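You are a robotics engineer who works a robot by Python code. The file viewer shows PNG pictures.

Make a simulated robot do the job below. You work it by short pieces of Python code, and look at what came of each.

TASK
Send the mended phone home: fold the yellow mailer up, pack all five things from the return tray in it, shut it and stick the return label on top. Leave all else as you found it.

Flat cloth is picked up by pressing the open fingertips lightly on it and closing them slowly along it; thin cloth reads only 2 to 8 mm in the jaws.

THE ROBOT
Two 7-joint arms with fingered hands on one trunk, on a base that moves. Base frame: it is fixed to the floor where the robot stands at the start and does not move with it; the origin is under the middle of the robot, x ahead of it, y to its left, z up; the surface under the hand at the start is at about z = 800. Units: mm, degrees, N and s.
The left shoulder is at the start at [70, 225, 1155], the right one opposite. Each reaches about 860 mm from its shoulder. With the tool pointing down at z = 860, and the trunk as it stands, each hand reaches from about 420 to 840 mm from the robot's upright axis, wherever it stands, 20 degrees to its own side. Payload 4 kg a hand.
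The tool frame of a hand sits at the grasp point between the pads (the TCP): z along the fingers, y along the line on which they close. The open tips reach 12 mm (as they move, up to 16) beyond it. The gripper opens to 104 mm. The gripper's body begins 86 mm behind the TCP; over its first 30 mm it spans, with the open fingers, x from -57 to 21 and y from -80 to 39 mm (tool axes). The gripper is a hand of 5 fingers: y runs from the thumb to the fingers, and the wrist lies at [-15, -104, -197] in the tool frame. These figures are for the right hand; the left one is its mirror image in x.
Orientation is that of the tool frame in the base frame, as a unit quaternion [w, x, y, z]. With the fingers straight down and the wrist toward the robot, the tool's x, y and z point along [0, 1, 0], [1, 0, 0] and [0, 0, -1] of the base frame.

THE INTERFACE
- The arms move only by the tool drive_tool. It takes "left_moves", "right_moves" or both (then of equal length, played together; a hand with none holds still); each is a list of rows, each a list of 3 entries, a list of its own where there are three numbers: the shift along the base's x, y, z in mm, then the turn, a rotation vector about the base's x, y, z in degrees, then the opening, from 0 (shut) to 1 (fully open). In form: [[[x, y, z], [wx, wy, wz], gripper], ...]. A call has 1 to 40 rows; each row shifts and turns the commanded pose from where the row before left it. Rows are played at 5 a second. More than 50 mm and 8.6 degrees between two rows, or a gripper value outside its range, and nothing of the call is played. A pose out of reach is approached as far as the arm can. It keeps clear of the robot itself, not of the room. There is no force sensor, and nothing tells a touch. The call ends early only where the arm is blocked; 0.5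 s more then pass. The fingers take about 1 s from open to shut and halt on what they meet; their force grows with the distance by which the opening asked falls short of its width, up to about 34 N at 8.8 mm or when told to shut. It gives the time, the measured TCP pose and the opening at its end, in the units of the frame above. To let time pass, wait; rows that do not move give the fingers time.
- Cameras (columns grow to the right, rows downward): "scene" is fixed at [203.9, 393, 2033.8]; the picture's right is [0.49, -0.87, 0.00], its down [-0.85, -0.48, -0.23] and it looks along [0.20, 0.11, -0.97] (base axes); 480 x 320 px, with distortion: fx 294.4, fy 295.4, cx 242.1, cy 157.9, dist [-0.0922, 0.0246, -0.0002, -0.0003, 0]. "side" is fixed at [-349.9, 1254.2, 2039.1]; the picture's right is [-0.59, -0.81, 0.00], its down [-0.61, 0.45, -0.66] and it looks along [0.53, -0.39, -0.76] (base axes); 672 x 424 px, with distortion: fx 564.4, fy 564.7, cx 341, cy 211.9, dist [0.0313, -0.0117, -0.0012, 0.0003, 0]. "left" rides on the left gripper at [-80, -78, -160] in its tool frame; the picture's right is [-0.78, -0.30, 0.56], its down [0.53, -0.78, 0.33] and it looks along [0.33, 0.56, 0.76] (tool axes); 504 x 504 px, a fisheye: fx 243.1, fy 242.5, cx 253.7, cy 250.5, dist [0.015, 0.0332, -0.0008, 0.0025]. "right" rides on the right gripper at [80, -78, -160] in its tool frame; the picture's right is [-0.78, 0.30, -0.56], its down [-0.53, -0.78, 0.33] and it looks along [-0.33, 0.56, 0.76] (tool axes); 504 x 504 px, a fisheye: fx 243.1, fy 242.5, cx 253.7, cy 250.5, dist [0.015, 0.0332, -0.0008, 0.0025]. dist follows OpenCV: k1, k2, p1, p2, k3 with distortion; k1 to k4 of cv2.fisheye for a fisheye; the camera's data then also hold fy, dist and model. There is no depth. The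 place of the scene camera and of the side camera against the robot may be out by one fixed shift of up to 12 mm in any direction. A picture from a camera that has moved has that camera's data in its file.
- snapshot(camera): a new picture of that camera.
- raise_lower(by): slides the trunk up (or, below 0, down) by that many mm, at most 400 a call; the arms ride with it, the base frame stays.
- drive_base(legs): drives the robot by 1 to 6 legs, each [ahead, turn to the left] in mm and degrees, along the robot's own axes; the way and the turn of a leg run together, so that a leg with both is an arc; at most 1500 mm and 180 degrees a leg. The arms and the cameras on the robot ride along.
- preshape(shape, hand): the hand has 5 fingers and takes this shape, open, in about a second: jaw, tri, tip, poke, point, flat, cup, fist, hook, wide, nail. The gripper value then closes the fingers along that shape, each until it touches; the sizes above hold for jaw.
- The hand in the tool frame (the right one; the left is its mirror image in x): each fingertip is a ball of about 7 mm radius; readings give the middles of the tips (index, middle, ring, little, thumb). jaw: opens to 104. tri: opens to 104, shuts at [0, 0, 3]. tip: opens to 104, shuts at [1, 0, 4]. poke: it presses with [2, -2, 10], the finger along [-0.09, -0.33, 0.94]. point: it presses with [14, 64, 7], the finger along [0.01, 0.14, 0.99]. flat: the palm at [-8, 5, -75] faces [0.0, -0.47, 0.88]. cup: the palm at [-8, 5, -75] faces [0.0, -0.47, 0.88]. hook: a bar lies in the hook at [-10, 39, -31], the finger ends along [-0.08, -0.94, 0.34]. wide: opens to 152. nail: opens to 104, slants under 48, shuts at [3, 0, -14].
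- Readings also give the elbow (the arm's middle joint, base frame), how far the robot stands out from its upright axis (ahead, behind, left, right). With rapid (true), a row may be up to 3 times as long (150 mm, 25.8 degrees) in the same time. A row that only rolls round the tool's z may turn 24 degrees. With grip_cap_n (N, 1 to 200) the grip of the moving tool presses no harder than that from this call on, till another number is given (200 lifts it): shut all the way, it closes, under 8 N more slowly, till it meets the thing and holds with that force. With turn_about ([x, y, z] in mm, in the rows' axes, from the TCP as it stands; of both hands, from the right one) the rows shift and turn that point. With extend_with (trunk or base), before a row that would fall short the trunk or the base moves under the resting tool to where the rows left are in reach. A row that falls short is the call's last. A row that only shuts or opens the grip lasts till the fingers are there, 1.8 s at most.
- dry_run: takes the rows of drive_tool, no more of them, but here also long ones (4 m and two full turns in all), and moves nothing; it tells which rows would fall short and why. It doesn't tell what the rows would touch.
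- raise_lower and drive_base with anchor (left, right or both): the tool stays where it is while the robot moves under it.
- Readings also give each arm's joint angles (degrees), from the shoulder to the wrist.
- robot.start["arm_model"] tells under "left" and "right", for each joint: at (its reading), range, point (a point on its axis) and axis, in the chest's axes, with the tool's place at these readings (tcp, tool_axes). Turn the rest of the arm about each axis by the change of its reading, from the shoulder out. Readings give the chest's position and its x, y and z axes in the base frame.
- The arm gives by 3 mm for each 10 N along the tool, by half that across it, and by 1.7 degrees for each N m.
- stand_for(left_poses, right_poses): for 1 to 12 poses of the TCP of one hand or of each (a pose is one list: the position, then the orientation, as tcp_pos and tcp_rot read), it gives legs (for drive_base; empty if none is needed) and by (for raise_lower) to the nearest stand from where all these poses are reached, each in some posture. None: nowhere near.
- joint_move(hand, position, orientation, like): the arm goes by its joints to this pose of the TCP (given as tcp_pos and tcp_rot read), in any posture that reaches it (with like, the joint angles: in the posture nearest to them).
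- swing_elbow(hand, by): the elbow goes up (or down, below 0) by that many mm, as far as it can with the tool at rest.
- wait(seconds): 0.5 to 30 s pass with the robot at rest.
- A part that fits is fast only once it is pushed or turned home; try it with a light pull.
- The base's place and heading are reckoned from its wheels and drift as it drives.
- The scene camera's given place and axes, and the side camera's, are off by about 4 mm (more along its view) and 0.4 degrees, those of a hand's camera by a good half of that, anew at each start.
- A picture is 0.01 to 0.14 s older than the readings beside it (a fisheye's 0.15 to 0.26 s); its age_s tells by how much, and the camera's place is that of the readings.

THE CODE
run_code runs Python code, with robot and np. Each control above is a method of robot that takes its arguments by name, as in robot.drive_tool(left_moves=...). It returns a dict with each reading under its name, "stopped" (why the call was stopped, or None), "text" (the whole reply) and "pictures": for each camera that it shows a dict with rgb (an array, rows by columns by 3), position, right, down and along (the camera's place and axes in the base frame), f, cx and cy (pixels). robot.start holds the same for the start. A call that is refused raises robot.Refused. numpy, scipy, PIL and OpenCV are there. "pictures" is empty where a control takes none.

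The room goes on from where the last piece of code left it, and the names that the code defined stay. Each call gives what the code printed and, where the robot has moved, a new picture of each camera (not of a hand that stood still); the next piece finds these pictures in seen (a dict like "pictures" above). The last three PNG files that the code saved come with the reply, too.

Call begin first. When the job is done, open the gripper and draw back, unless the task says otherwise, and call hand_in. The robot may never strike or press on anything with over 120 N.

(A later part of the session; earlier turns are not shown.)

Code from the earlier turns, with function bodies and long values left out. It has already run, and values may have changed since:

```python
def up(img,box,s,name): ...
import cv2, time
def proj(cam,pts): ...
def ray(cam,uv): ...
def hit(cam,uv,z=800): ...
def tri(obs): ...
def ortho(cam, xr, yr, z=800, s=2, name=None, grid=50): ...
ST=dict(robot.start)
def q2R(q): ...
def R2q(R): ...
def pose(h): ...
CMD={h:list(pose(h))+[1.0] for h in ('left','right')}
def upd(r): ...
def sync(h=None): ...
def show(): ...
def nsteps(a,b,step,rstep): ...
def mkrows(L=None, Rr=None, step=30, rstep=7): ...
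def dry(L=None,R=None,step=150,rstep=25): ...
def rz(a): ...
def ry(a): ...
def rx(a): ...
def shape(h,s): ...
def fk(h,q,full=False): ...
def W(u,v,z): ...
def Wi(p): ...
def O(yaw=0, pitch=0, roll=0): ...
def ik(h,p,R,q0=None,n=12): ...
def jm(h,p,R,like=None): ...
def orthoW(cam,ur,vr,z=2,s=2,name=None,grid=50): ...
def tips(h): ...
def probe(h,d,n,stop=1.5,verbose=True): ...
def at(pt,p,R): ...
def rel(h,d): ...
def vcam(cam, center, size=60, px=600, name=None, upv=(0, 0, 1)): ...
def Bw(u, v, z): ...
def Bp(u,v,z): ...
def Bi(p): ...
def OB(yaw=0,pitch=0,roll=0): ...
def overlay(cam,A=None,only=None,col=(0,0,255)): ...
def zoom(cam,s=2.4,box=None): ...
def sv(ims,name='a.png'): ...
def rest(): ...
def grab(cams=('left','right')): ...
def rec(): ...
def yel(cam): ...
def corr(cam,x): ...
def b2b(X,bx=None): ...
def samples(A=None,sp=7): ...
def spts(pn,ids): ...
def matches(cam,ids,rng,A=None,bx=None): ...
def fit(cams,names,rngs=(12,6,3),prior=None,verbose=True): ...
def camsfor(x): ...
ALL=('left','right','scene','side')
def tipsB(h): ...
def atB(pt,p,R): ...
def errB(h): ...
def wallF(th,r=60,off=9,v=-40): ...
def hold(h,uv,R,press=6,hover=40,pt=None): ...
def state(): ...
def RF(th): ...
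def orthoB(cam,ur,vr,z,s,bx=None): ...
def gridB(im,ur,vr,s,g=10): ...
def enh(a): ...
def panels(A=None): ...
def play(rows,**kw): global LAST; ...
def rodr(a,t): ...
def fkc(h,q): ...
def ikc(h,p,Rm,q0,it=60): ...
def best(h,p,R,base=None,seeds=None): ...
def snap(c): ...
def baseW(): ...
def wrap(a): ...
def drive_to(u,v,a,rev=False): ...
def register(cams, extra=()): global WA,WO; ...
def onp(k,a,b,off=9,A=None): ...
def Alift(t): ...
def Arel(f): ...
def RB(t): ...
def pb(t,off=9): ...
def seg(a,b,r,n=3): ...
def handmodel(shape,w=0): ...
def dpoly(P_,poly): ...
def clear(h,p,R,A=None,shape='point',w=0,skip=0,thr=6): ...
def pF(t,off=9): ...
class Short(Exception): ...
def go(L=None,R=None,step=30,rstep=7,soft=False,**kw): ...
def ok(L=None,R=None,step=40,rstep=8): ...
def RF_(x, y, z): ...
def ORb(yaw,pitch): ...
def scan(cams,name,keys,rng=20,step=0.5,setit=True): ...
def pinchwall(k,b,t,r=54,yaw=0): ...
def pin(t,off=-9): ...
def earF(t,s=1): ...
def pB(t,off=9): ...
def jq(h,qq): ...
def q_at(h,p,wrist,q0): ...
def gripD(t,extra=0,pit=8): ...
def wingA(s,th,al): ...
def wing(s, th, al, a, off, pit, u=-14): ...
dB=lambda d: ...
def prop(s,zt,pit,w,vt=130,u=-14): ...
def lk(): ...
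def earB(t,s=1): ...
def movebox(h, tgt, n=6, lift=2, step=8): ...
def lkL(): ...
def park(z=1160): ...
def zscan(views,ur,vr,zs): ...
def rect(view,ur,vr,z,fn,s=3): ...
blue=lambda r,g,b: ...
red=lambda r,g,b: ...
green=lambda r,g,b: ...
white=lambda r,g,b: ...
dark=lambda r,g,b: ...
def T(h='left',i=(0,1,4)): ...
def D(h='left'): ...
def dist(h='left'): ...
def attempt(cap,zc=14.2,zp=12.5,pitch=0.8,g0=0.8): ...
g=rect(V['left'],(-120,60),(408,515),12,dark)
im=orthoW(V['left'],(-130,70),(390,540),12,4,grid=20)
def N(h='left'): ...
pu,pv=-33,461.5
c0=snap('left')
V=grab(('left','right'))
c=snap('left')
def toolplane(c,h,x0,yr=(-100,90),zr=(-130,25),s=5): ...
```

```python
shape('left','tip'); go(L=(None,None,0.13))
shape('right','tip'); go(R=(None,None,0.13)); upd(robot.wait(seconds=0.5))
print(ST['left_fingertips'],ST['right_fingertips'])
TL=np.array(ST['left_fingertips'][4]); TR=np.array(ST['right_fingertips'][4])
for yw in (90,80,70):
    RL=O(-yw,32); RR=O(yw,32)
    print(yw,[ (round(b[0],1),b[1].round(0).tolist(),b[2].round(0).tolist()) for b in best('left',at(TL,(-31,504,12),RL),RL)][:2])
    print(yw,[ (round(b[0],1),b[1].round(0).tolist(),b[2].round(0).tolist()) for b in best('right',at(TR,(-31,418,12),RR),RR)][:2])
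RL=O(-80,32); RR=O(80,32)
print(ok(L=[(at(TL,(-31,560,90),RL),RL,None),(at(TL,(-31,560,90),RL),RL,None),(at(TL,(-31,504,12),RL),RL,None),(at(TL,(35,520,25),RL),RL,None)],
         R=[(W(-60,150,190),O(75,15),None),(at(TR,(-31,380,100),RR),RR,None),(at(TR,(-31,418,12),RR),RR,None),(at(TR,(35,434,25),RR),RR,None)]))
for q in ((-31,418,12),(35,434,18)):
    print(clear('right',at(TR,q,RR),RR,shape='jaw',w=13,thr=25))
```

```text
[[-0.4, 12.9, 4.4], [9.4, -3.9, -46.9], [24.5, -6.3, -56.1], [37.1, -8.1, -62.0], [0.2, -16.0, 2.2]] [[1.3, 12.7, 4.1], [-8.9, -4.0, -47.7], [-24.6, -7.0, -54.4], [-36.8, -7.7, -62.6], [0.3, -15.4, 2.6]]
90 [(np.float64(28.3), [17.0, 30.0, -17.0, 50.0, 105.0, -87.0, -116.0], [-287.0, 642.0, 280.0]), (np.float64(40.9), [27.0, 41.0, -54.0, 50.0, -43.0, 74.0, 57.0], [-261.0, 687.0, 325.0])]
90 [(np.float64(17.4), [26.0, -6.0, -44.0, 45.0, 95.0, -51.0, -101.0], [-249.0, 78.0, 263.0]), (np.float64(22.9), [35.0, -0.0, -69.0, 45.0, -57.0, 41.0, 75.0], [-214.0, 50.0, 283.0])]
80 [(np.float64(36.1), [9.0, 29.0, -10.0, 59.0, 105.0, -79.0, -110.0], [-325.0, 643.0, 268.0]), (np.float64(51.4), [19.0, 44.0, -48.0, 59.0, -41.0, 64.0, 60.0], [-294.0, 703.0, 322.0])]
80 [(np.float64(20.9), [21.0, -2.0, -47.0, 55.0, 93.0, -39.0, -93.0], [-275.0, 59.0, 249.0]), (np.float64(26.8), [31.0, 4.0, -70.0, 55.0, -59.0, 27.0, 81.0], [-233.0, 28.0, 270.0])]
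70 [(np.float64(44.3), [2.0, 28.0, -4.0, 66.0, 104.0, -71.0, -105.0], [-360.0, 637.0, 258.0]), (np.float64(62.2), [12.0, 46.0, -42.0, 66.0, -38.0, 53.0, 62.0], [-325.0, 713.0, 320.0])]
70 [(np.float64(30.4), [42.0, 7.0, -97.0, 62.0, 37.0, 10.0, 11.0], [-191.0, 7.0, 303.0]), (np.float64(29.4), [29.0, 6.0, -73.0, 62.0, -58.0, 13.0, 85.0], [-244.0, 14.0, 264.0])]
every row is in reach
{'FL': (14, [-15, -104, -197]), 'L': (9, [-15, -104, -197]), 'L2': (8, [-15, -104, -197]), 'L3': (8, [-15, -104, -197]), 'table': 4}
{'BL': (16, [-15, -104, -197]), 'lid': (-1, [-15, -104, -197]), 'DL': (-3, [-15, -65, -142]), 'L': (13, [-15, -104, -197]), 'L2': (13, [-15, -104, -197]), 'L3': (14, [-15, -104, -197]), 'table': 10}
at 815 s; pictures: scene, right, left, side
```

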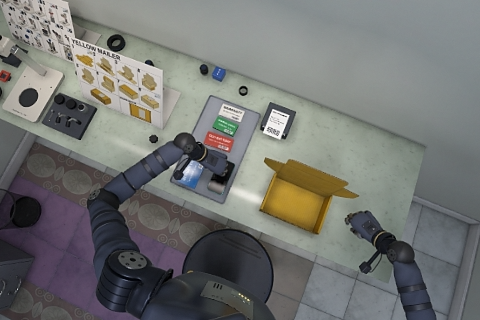

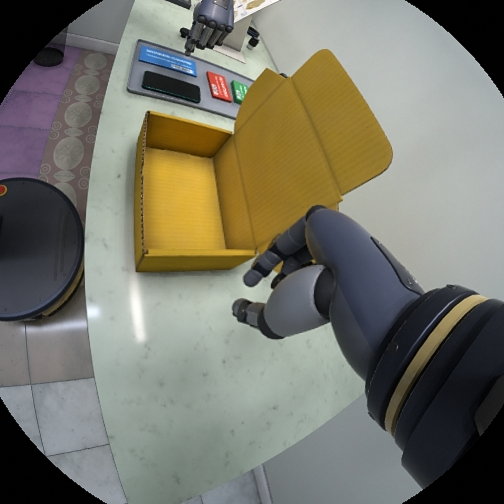

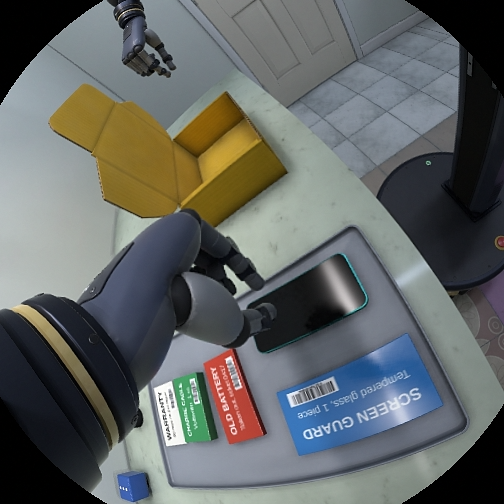

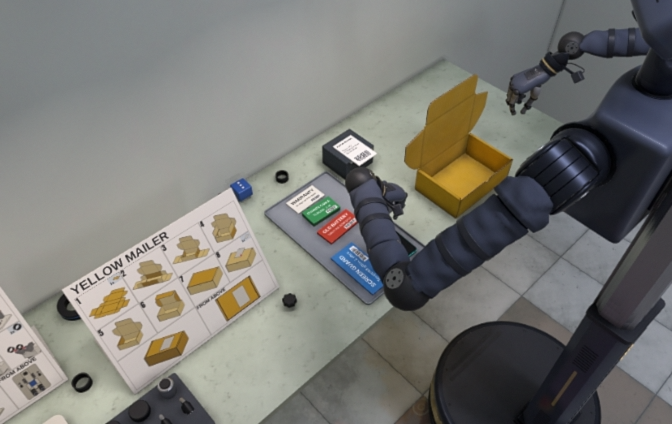

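```python
RL=O(-70,32); RR=O(70,32)
for q in ((-15,414,12),(42,434,18),(-15,400,60)):
    print(clear('right',at(TR,q,RR),RR,shape='jaw',w=13,thr=25))
pathL=[(at(TL,(-15,560,90),RL),RL,None),(at(TL,(-15,530,60),RL),RL,None)]
pathR=[(W(-70,120,200),O(68,15),None),(at(TR,(-15,395,70),RR),RR,None)]
print(ok(L=pathL,R=pathR))
go(L=pathL,R=pathR)
show()
V=grab(ALL)
sv([zoom(V['left'],1.6)['rgb'],zoom(V['right'],1.6)['rgb']],'a.png')
sv([zoom(V['scene'],5,(130,110,330,240))['rgb']],'b.png')
```

```text
{'F': (20, [-15, -104, -197]), 'FL': (13, [-15, -104, -197]), 'L': (9, [-15, -104, -197]), 'L2': (8, [-15, -104, -197]), 'L3': (8, [-15, -104, -197]), 'table': 4}
{'BL': (19, [-15, -104, -197]), 'lid': (24, [-15, -104, -197]), 'DL': (10, [-15, -65, -142]), 'L': (14, [-15, -104, -197]), 'L2': (14, [-15, -104, -197]), 'L3': (15, [-15, -104, -197]), 'table': 10}
{}
every row is in reach
left [371.8 627.3 870.4] err [1.3 0.  0.1] rot err 0.2 w 14.1 tip J [   4.   40.  -14.   71.  117.  -65. -102.] elb [  14.  761. 1098.]
right [384.1 518.5 880.8] err [-0.3  2.8  0.4] rot err 0.2 w 11.6 tip J [ 28.  11. -66.  75.  86. -18. -60.] elb [ 198.   70. 1068.]
t 819.4 base [-54.6, 315.7, 5.3] chest [-55.9, 318.1, 1350.3]
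at 820 s; pictures: scene, right, left, side, a.png, b.png
```

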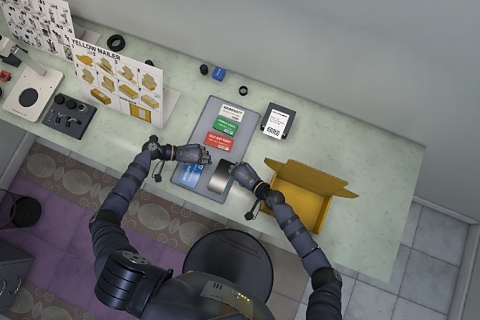

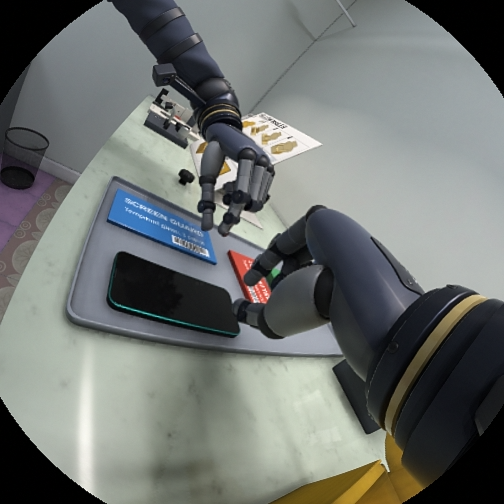

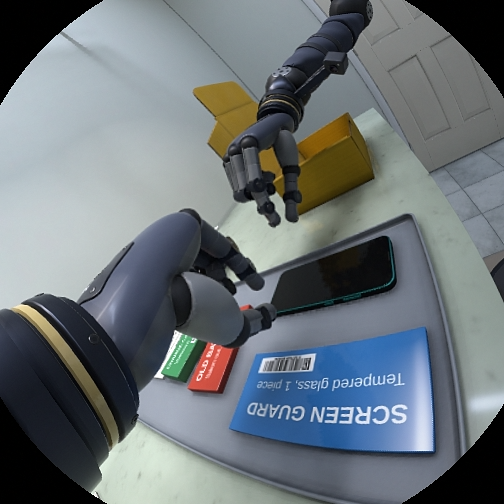

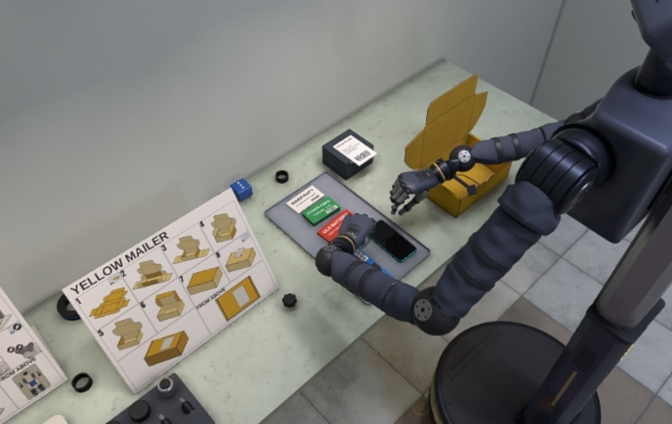

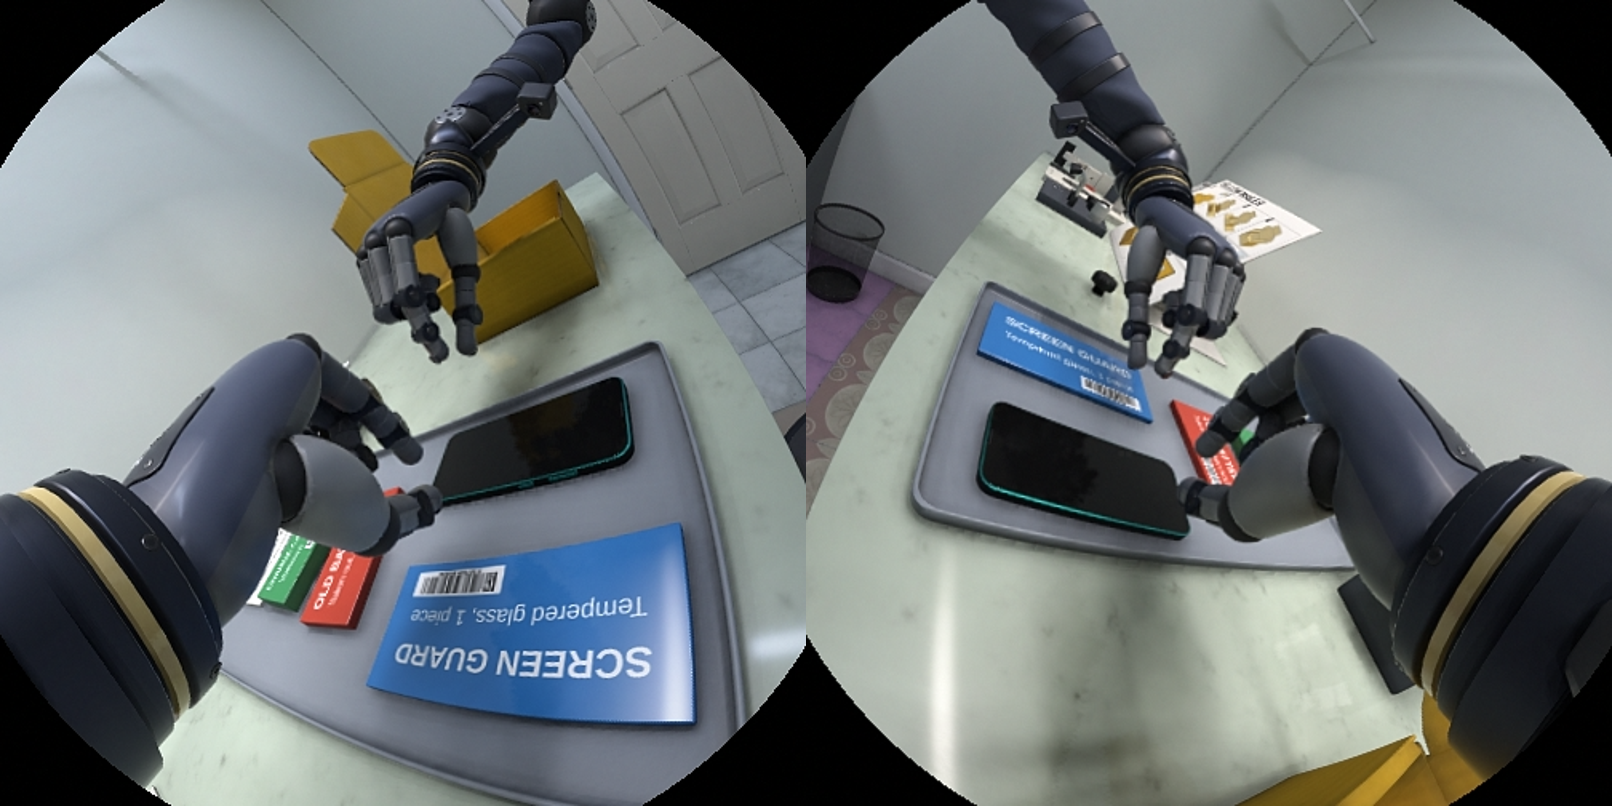

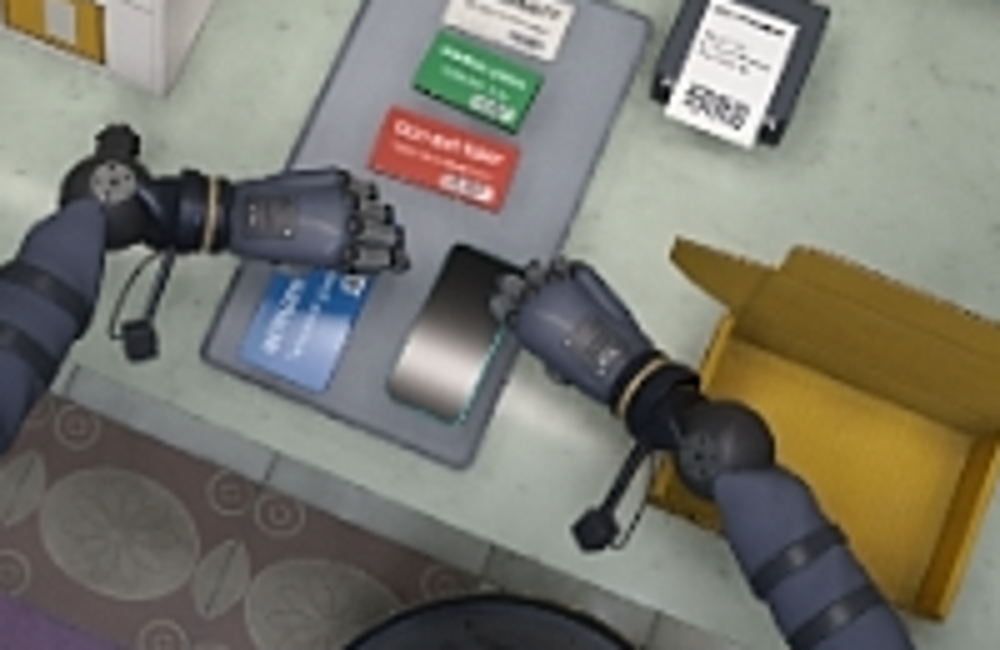

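```python
def TH(): 
    return 'L',tips('left')[4].round(1).tolist(),'R',tips('right')[4].round(1).tolist(),'cmdL',Wi(CMD['left'][0]+CMD['left'][1].apply(TL)).round(1).tolist(),'cmdR',Wi(CMD['right'][0]+CMD['right'][1].apply(TR)).round(1).tolist()
def two(l,r,step=8,**k):
    go(L=(at(TL,l,RL),RL,None),R=(at(TR,r,RR),RR,None),step=step,**k); print(*TH())
two((-16,512,30),(-15,412,30),step=15)
for z in (18,14,11,9):
    two((-16,510,z),(-15,413,z))
V=grab(('left','right'))
sv([zoom(V['left'],3,(150,150,420,400))['rgb'],zoom(V['right'],3,(84,150,354,400))['rgb']],'a.png')
```

```text
L [-14.6, 511.7, 30.2] R [-15.6, 415.8, 29.4] cmdL [-16.0, 512.0, 30.0] cmdR [-15.0, 412.0, 30.0]
L [-16.9, 510.4, 19.7] R [-14.2, 417.6, 22.7] cmdL [-16.0, 510.0, 18.0] cmdR [-15.0, 413.0, 18.0]
L [-14.9, 511.1, 15.0] R [-13.8, 417.0, 18.9] cmdL [-16.0, 510.0, 14.0] cmdR [-15.0, 413.0, 14.0]
L [-15.3, 508.3, 13.7] R [-13.2, 417.9, 21.5] cmdL [-16.0, 510.0, 11.0] cmdR [-15.0, 413.0, 11.0]
L [-15.6, 509.9, 13.4] R [-13.2, 418.2, 21.8] cmdL [-16.0, 510.0, 9.0] cmdR [-15.0, 413.0, 9.0]
at 825 s; pictures: scene, right, left, side, a.png
```

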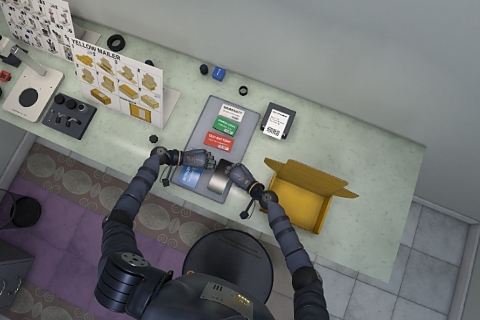

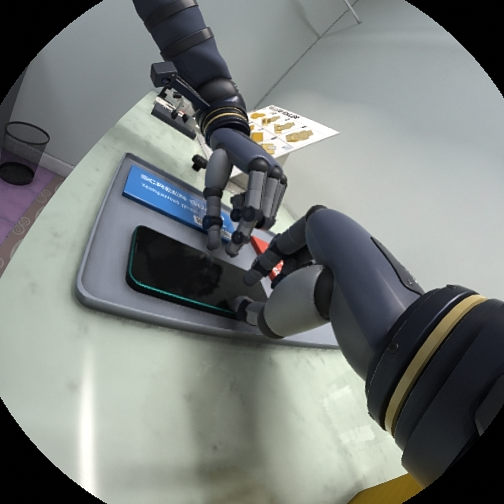

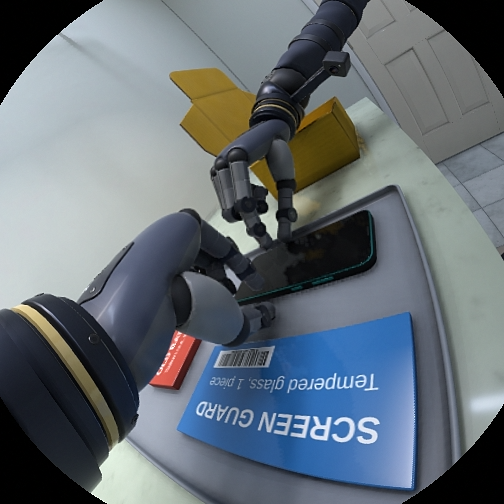

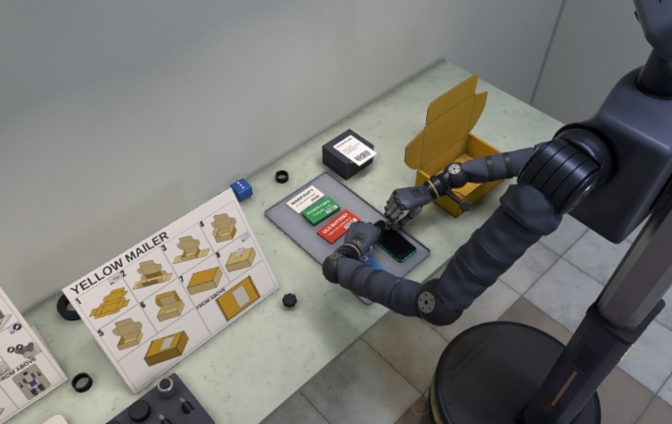

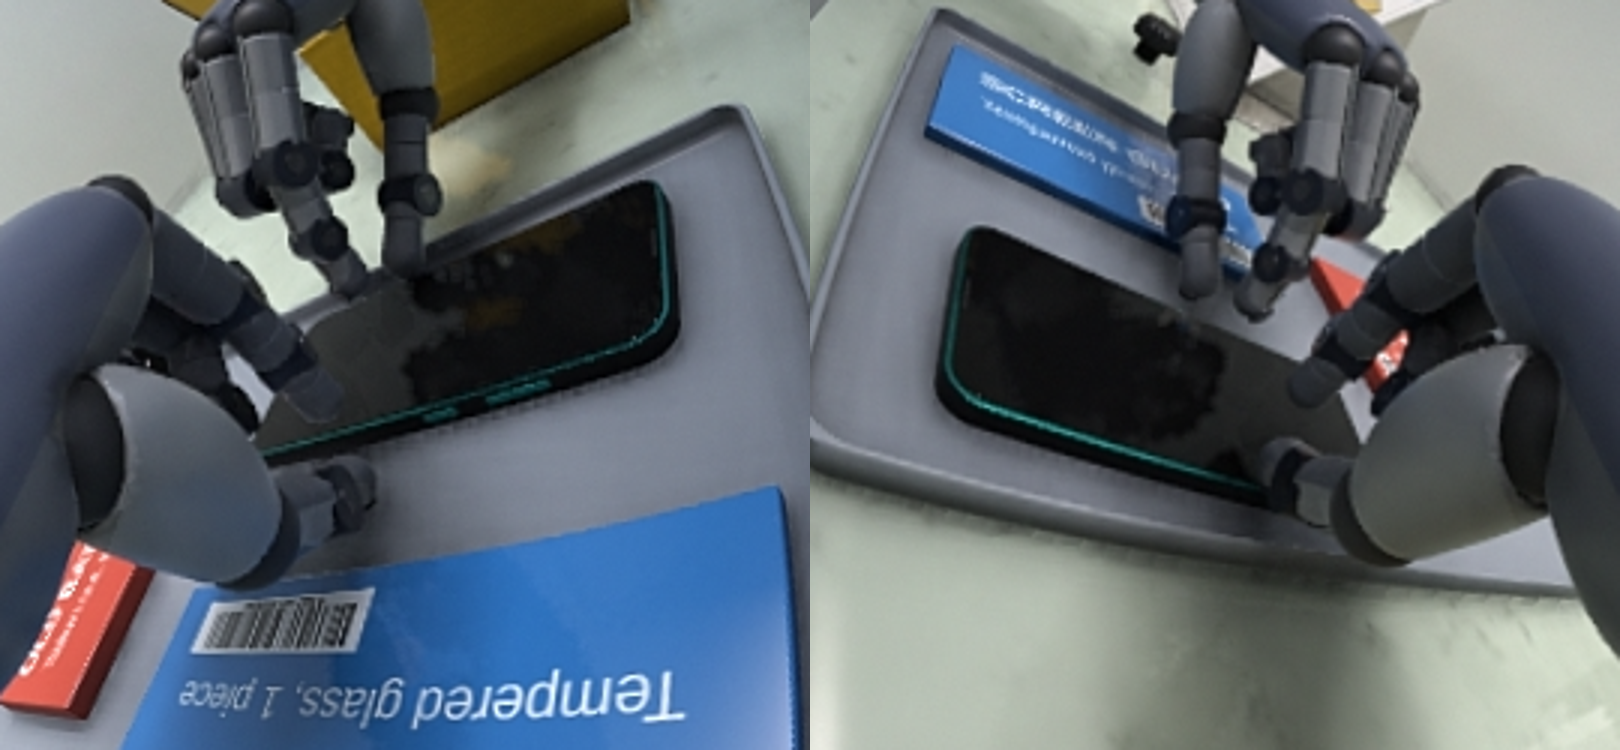

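```python
p,R=pose('right'); print((R*CMD['right'][1].inv()).as_rotvec(degrees=True), ST['right_fingertips'])
two((-16,510,17),(-15,413,24))
V=grab(ALL)
def mark(c,P,col=(255,0,0)):
    im=c['rgb'].copy()
    for x in P:
        q=proj(c,np.array([W(*x)]))[0]; cv2.drawMarker(im,(int(q[0]),int(q[1])),col,cv2.MARKER_CROSS,12,1)
    return im
P=[tips('left')[4],tips('left')[0],tips('right')[4],tips('right')[0]]+[(u,v,12) for u in (-80,-40,0) for v in (426.5,496)]
sv([mark(zoom(V['left'],4,(200,170,400,360)),P),mark(zoom(V['right'],4,(104,170,304,360)),P)],'a.png')
sv([overlay(zoom(V['side'],4,(380,60,540,240))),overlay(zoom(V['scene'],5,(230,130,380,260)))],'b.png')
```

```text
[ 0.4 -0.   0. ] [[1.3, 12.7, 4.1], [-8.9, -4.0, -47.7], [-24.6, -7.0, -54.4], [-36.8, -7.7, -62.6], [-0.1, -12.7, 2.8]]
L [-14.3, 510.9, 17.6] R [-14.1, 414.7, 24.1] cmdL [-16.0, 510.0, 17.0] cmdR [-15.0, 413.0, 24.0]
at 827 s; pictures: scene, right, left, side, a.png, b.png
```

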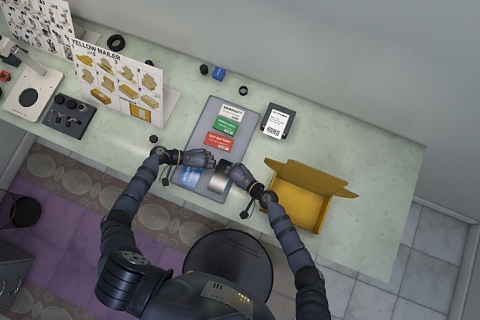

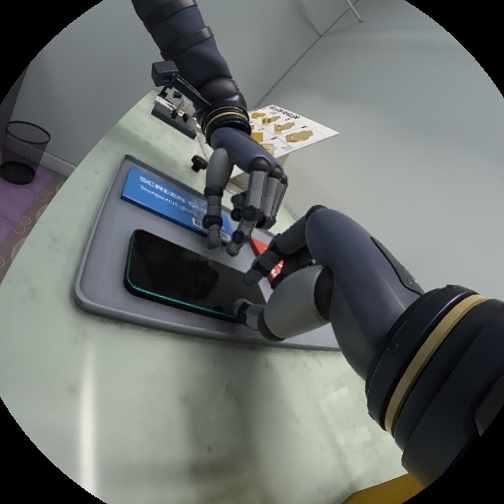

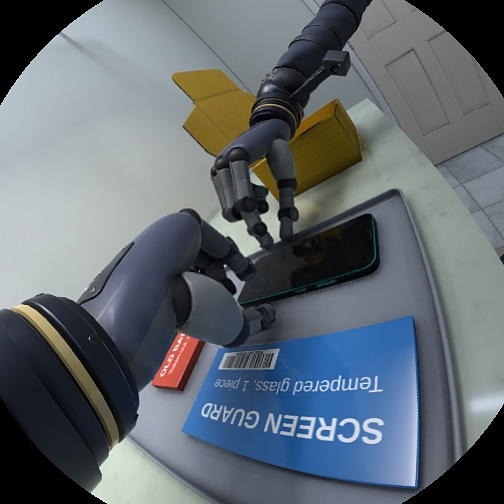

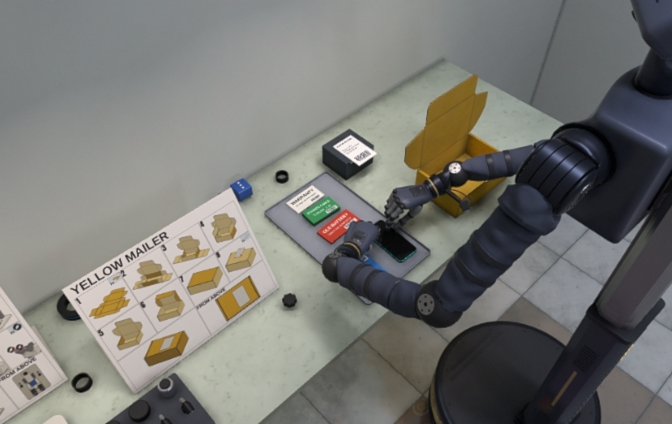

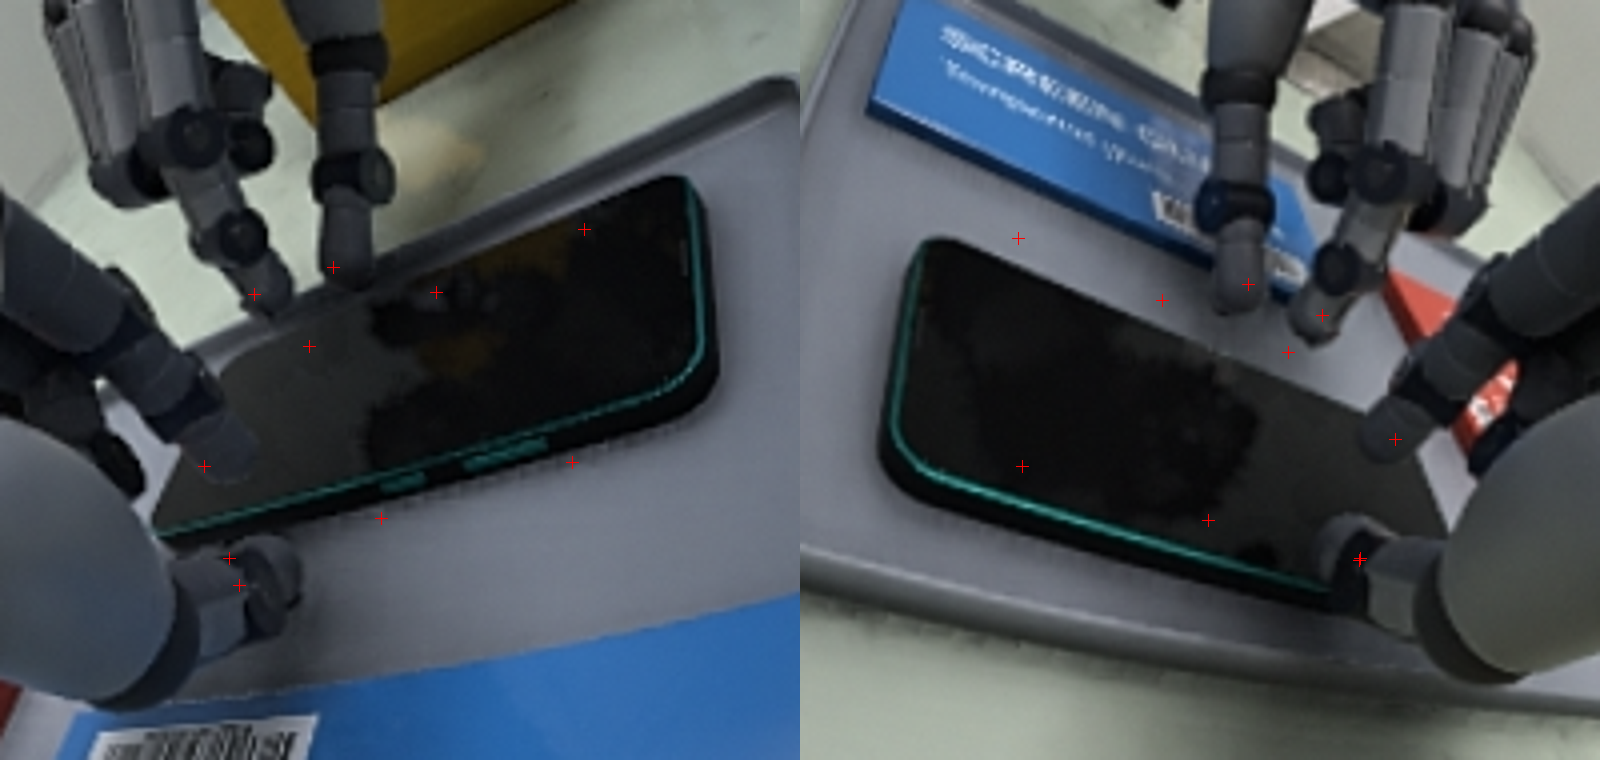

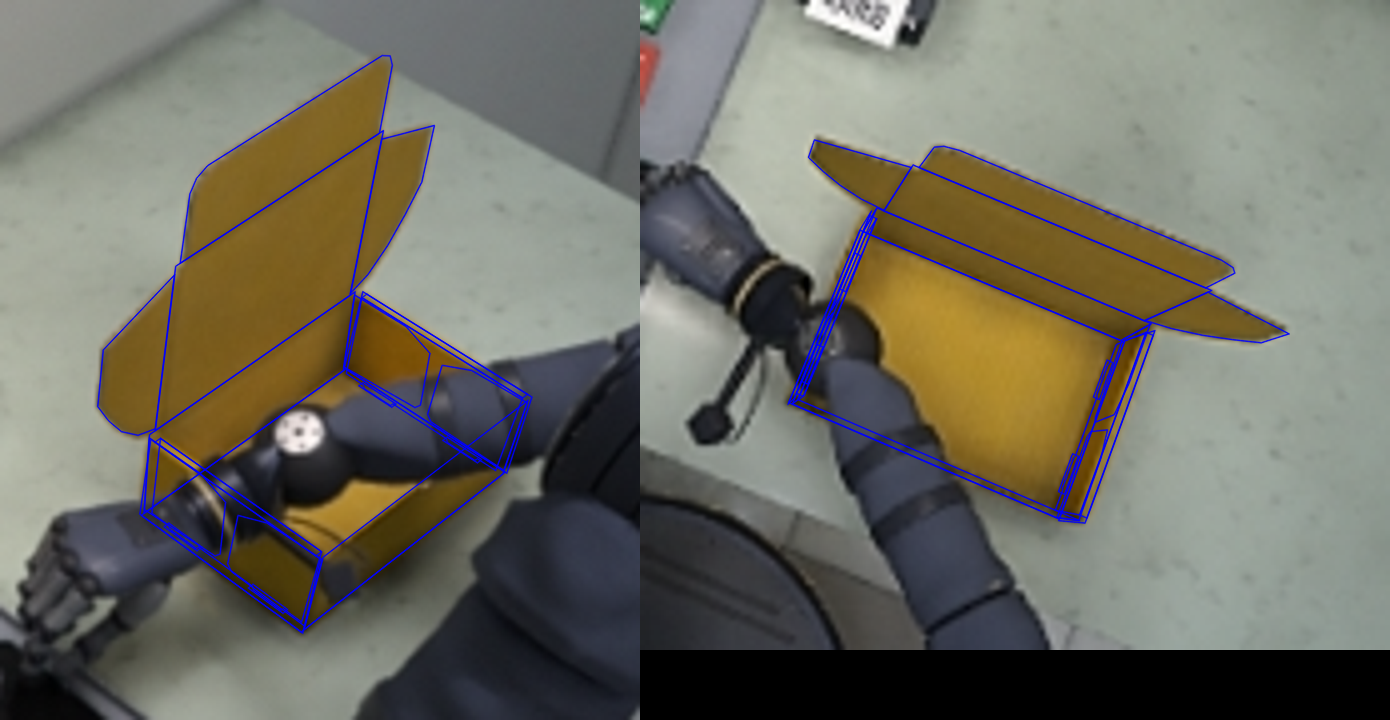

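```python
def phone(V=None):
    V=V or grab(('left','right'))
    ims=[np.array(orthoW(V[c],(-130,130),(390,560),11.5,3,grid=20)) for c in ('left','right')]
    return ims
two((-16,530,25),(-31,424,27))
two((-16,530,25),(-31,424,19))
two((-16,545,25),(-31,440,19),step=4)
two((-16,545,25),(-31,438,30))
sv(phone(),'a.png')
```

```text
L [-14.7, 529.4, 26.8] R [-29.9, 427.6, 27.0] cmdL [-16.0, 530.0, 25.0] cmdR [-31.0, 424.0, 27.0]
L [-14.8, 529.3, 26.7] R [-32.7, 428.5, 19.6] cmdL [-16.0, 530.0, 25.0] cmdR [-31.0, 424.0, 19.0]
L [-14.6, 544.8, 24.6] R [-29.3, 443.0, 21.3] cmdL [-16.0, 545.0, 25.0] cmdR [-31.0, 440.0, 19.0]
L [-14.2, 545.0, 24.5] R [-30.2, 438.6, 29.9] cmdL [-16.0, 545.0, 25.0] cmdR [-31.0, 438.0, 30.0]
at 831 s; pictures: scene, right, left, side, a.png
```

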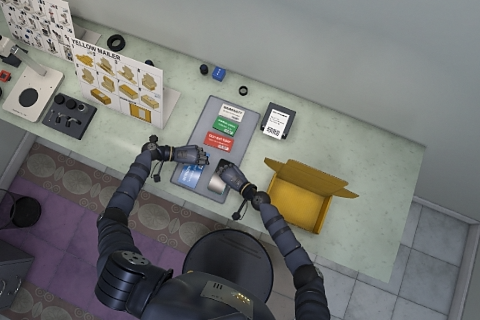

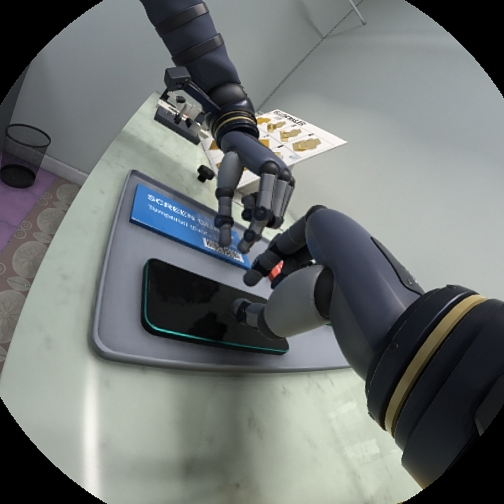

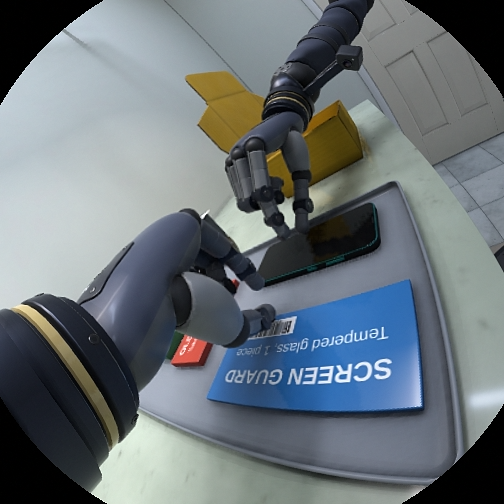

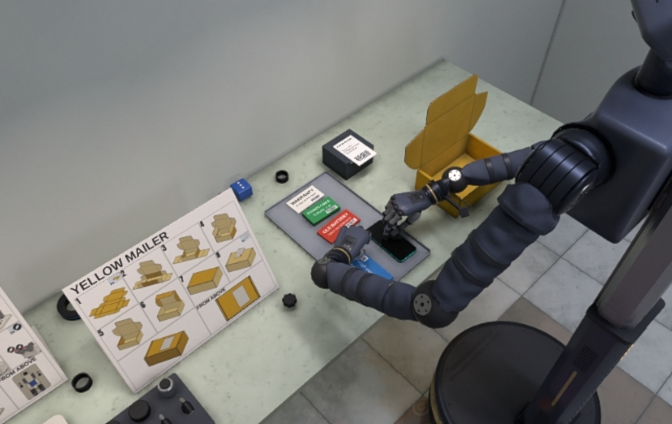

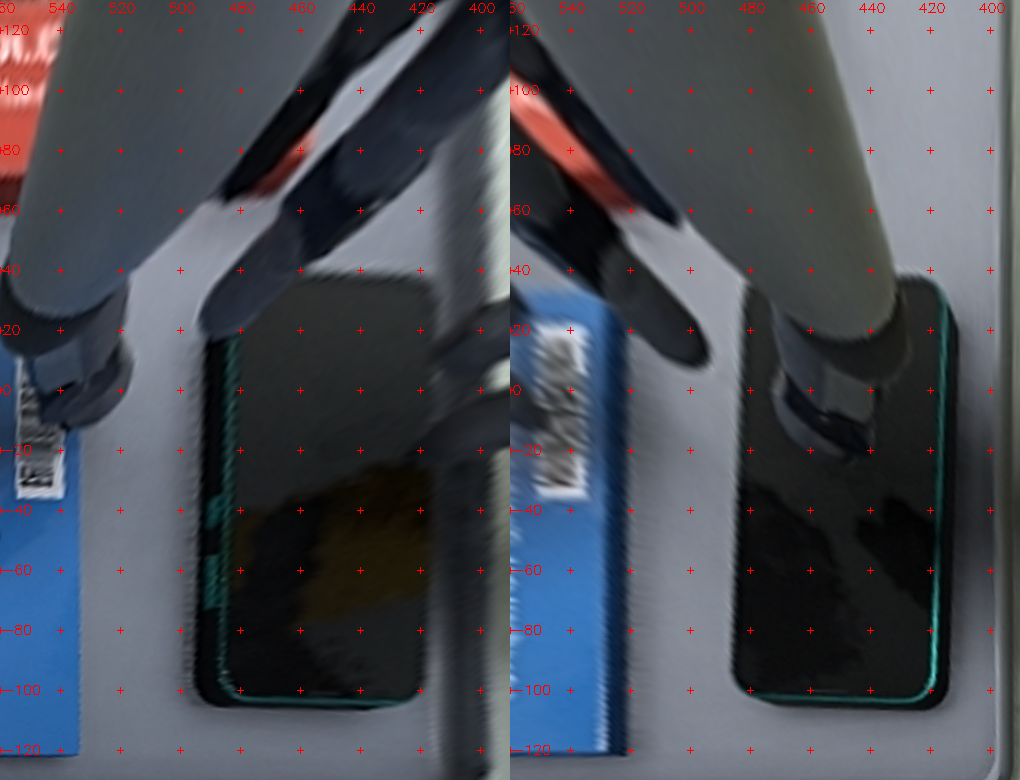

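```python
two((-16,520,25),(-31,404,28))
for z in (19,14,11.5):
    two((-16,518,22),(-31,404,z))
two((-16,518,22),(-31,424,11.5),step=4)
sv(phone(),'a.png')
```

```text
L [-14.7, 519.5, 26.0] R [-30.1, 406.4, 28.9] cmdL [-16.0, 520.0, 25.0] cmdR [-31.0, 404.0, 28.0]
L [-14.2, 517.2, 22.5] R [-28.8, 406.1, 19.5] cmdL [-16.0, 518.0, 22.0] cmdR [-31.0, 404.0, 19.0]
L [-14.2, 517.0, 22.8] R [-31.7, 409.4, 14.7] cmdL [-16.0, 518.0, 22.0] cmdR [-31.0, 404.0, 14.0]
L [-14.4, 517.0, 22.9] R [-30.7, 409.3, 13.7] cmdL [-16.0, 518.0, 22.0] cmdR [-31.0, 404.0, 11.5]
L [-16.2, 516.0, 21.8] R [-28.3, 423.5, 14.5] cmdL [-16.0, 518.0, 22.0] cmdR [-31.0, 424.0, 11.5]
at 837 s; pictures: scene, right, left, side, a.png
```

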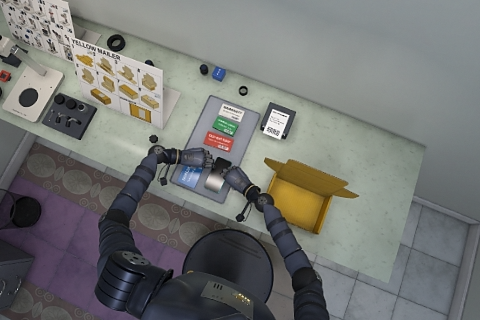

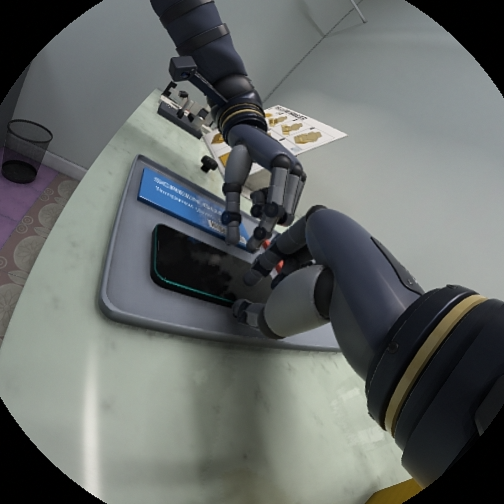

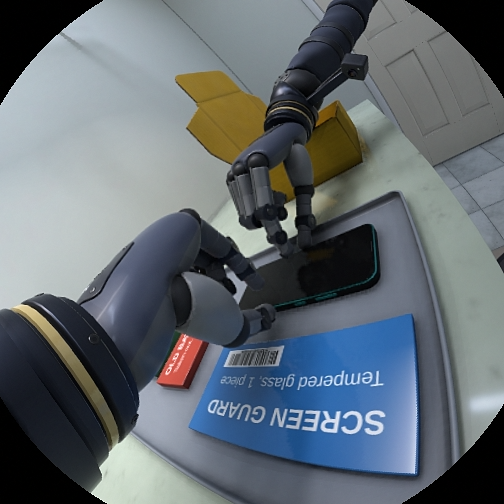

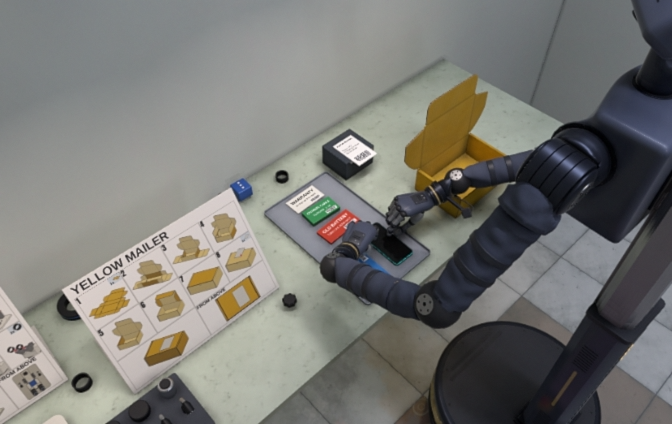

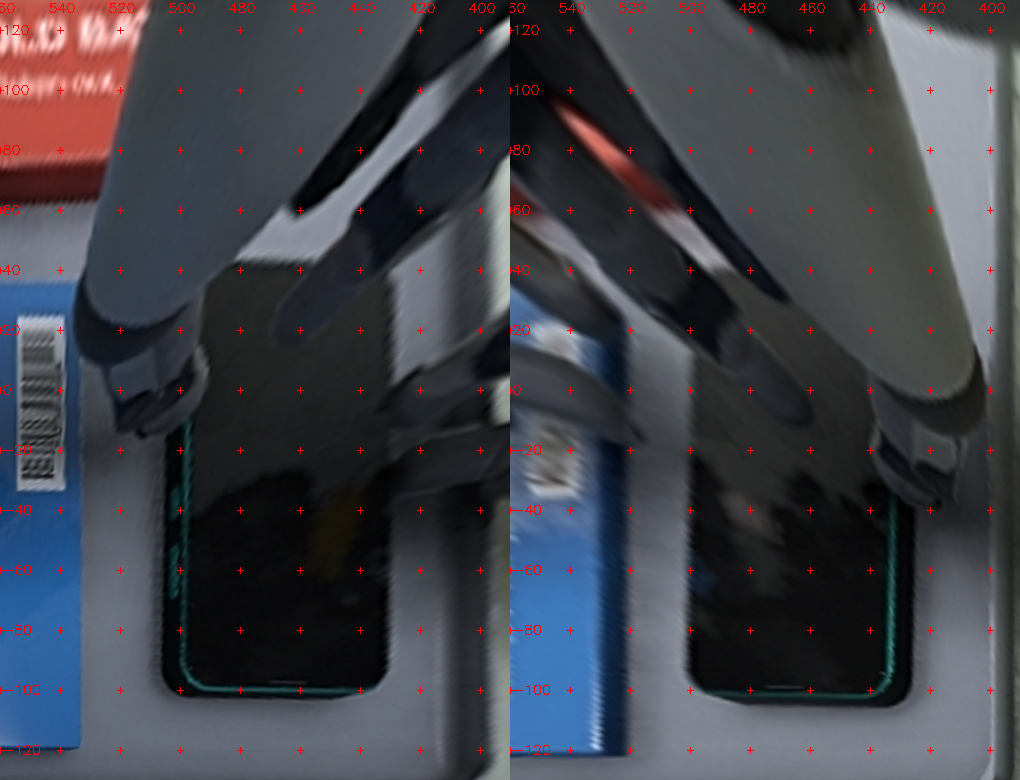

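```python
two((-16,530,40),(-31,416,14),step=10)
two((-16,560,80),(-31,395,80),step=20)
go(L=(W(10,505,110),O(-90,0),None),R=(W(-75,255,175),O(75,20),None))
sync()
shape('left','tri'); go(L=(None,None,0.77),grip_cap_n=200)
V=grab(ALL)
g=rect(V['left'],(-120,60),(408,520),12,dark); print(g)
sv([np.array(orthoW(V['left'],(-130,150),(390,620),11.5,3,grid=20)),zoom(V['right'],1.6)['rgb']],'a.png')
```

```text
L [-16.0, 529.1, 40.2] R [-30.9, 418.7, 15.2] cmdL [-16.0, 530.0, 40.0] cmdR [-31.0, 416.0, 14.0]
L [-14.7, 558.1, 80.9] R [-31.2, 398.9, 80.5] cmdL [-16.0, 560.0, 80.0] cmdR [-31.0, 395.0, 80.0]
[-31.6 467.8 142.2  71.5  -1. ]
at 843 s; pictures: scene, right, left, side, a.png
```

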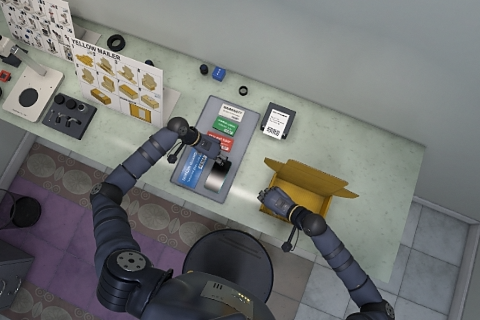

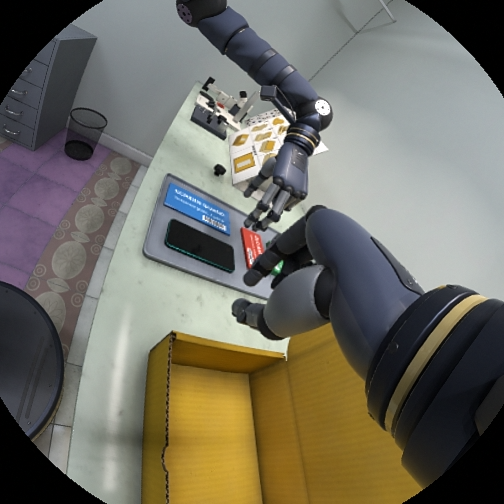

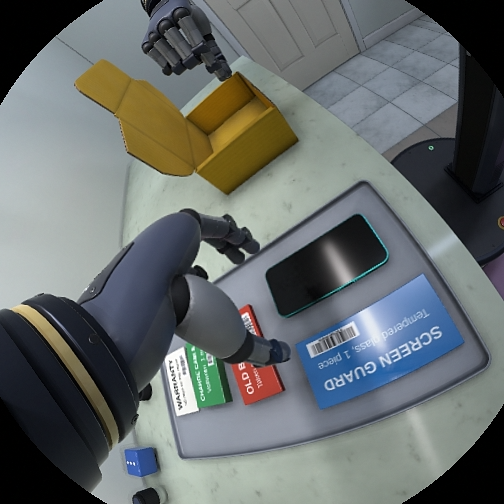

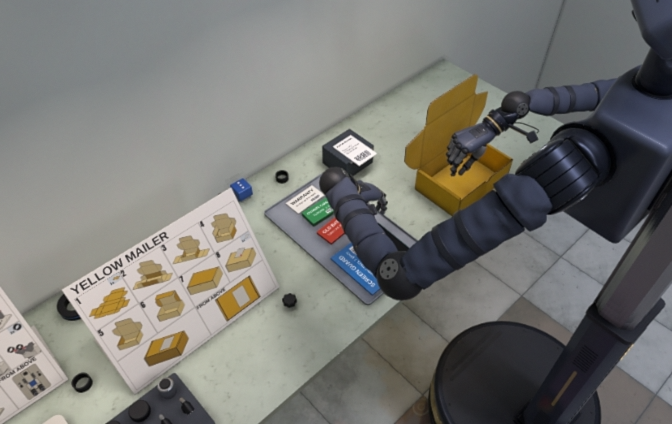

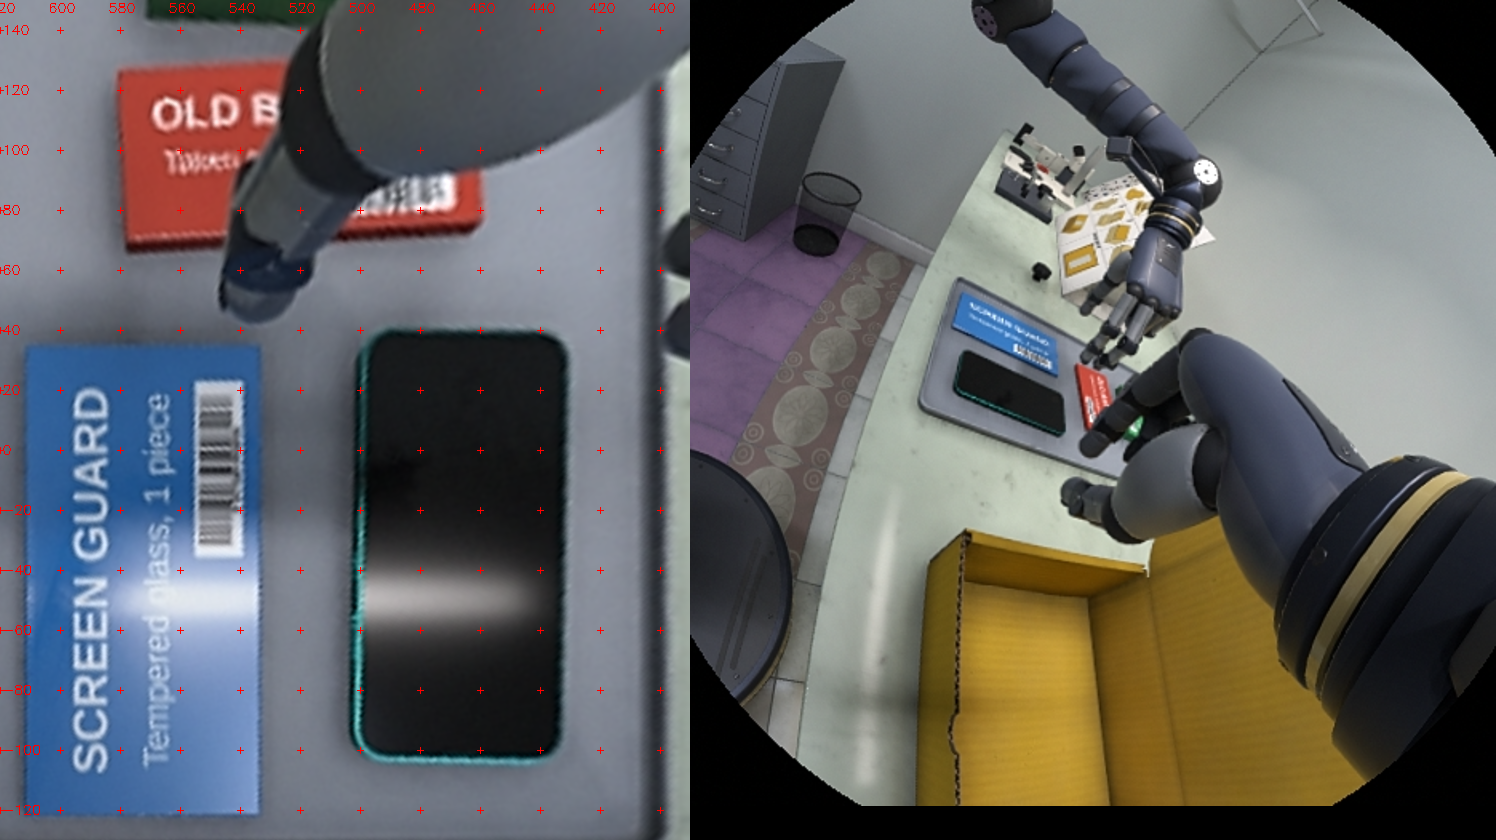

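```python
pu,pv=-33.5,466.5
go(L=[(W(pu,pv,60),O(-91,0.3),None),(W(pu,pv,24),None,None)])
go(L=(W(pu,pv,18.5),),step=6); print(*D())
go(L=(None,None,0.0),grip_cap_n=22); print(*D(),np.array(ST['left_fingertips'])[[0,1,4],2])
upd(robot.wait(seconds=0.7)); print(*D())
V0=grab(('left','right'))
go(L=(W(pu,pv,34),),step=4); print(*D())
upd(robot.wait(seconds=1.0)); print(*D())
V=grab(('left','right'))
sv([zoom(c,3.5,(170,190,400,400))['rgb'] for c in (V0['left'],V['left'])],'a.png')
sv([zoom(c,6,(135,170,265,290))['rgb'] for c in (V0['right'],V['right'])],'b.png')
```

```text
w 81.0 94.1 94.5 z [14.6, 14.5, 16.1] cmd 18.5 fy [47.3, 47.7, -46.8]
w 61.6 76.6 76.9 z [16.0, 16.5, 16.9] cmd 18.5 fy [37.1, 37.4, -39.5] [4.5 4.  3.4]
w 52.7 65.8 68.1 z [17.7, 17.8, 18.4] cmd 18.5 fy [32.1, 34.4, -33.7]
w 47.2 65.3 68.2 z [30.5, 30.2, 31.1] cmd 34.0 fy [31.5, 34.4, -33.8]
w 47.2 65.0 68.2 z [29.5, 30.0, 30.9] cmd 34.0 fy [31.2, 34.4, -33.8]
at 851 s; pictures: scene, left, side, a.png, b.png
```

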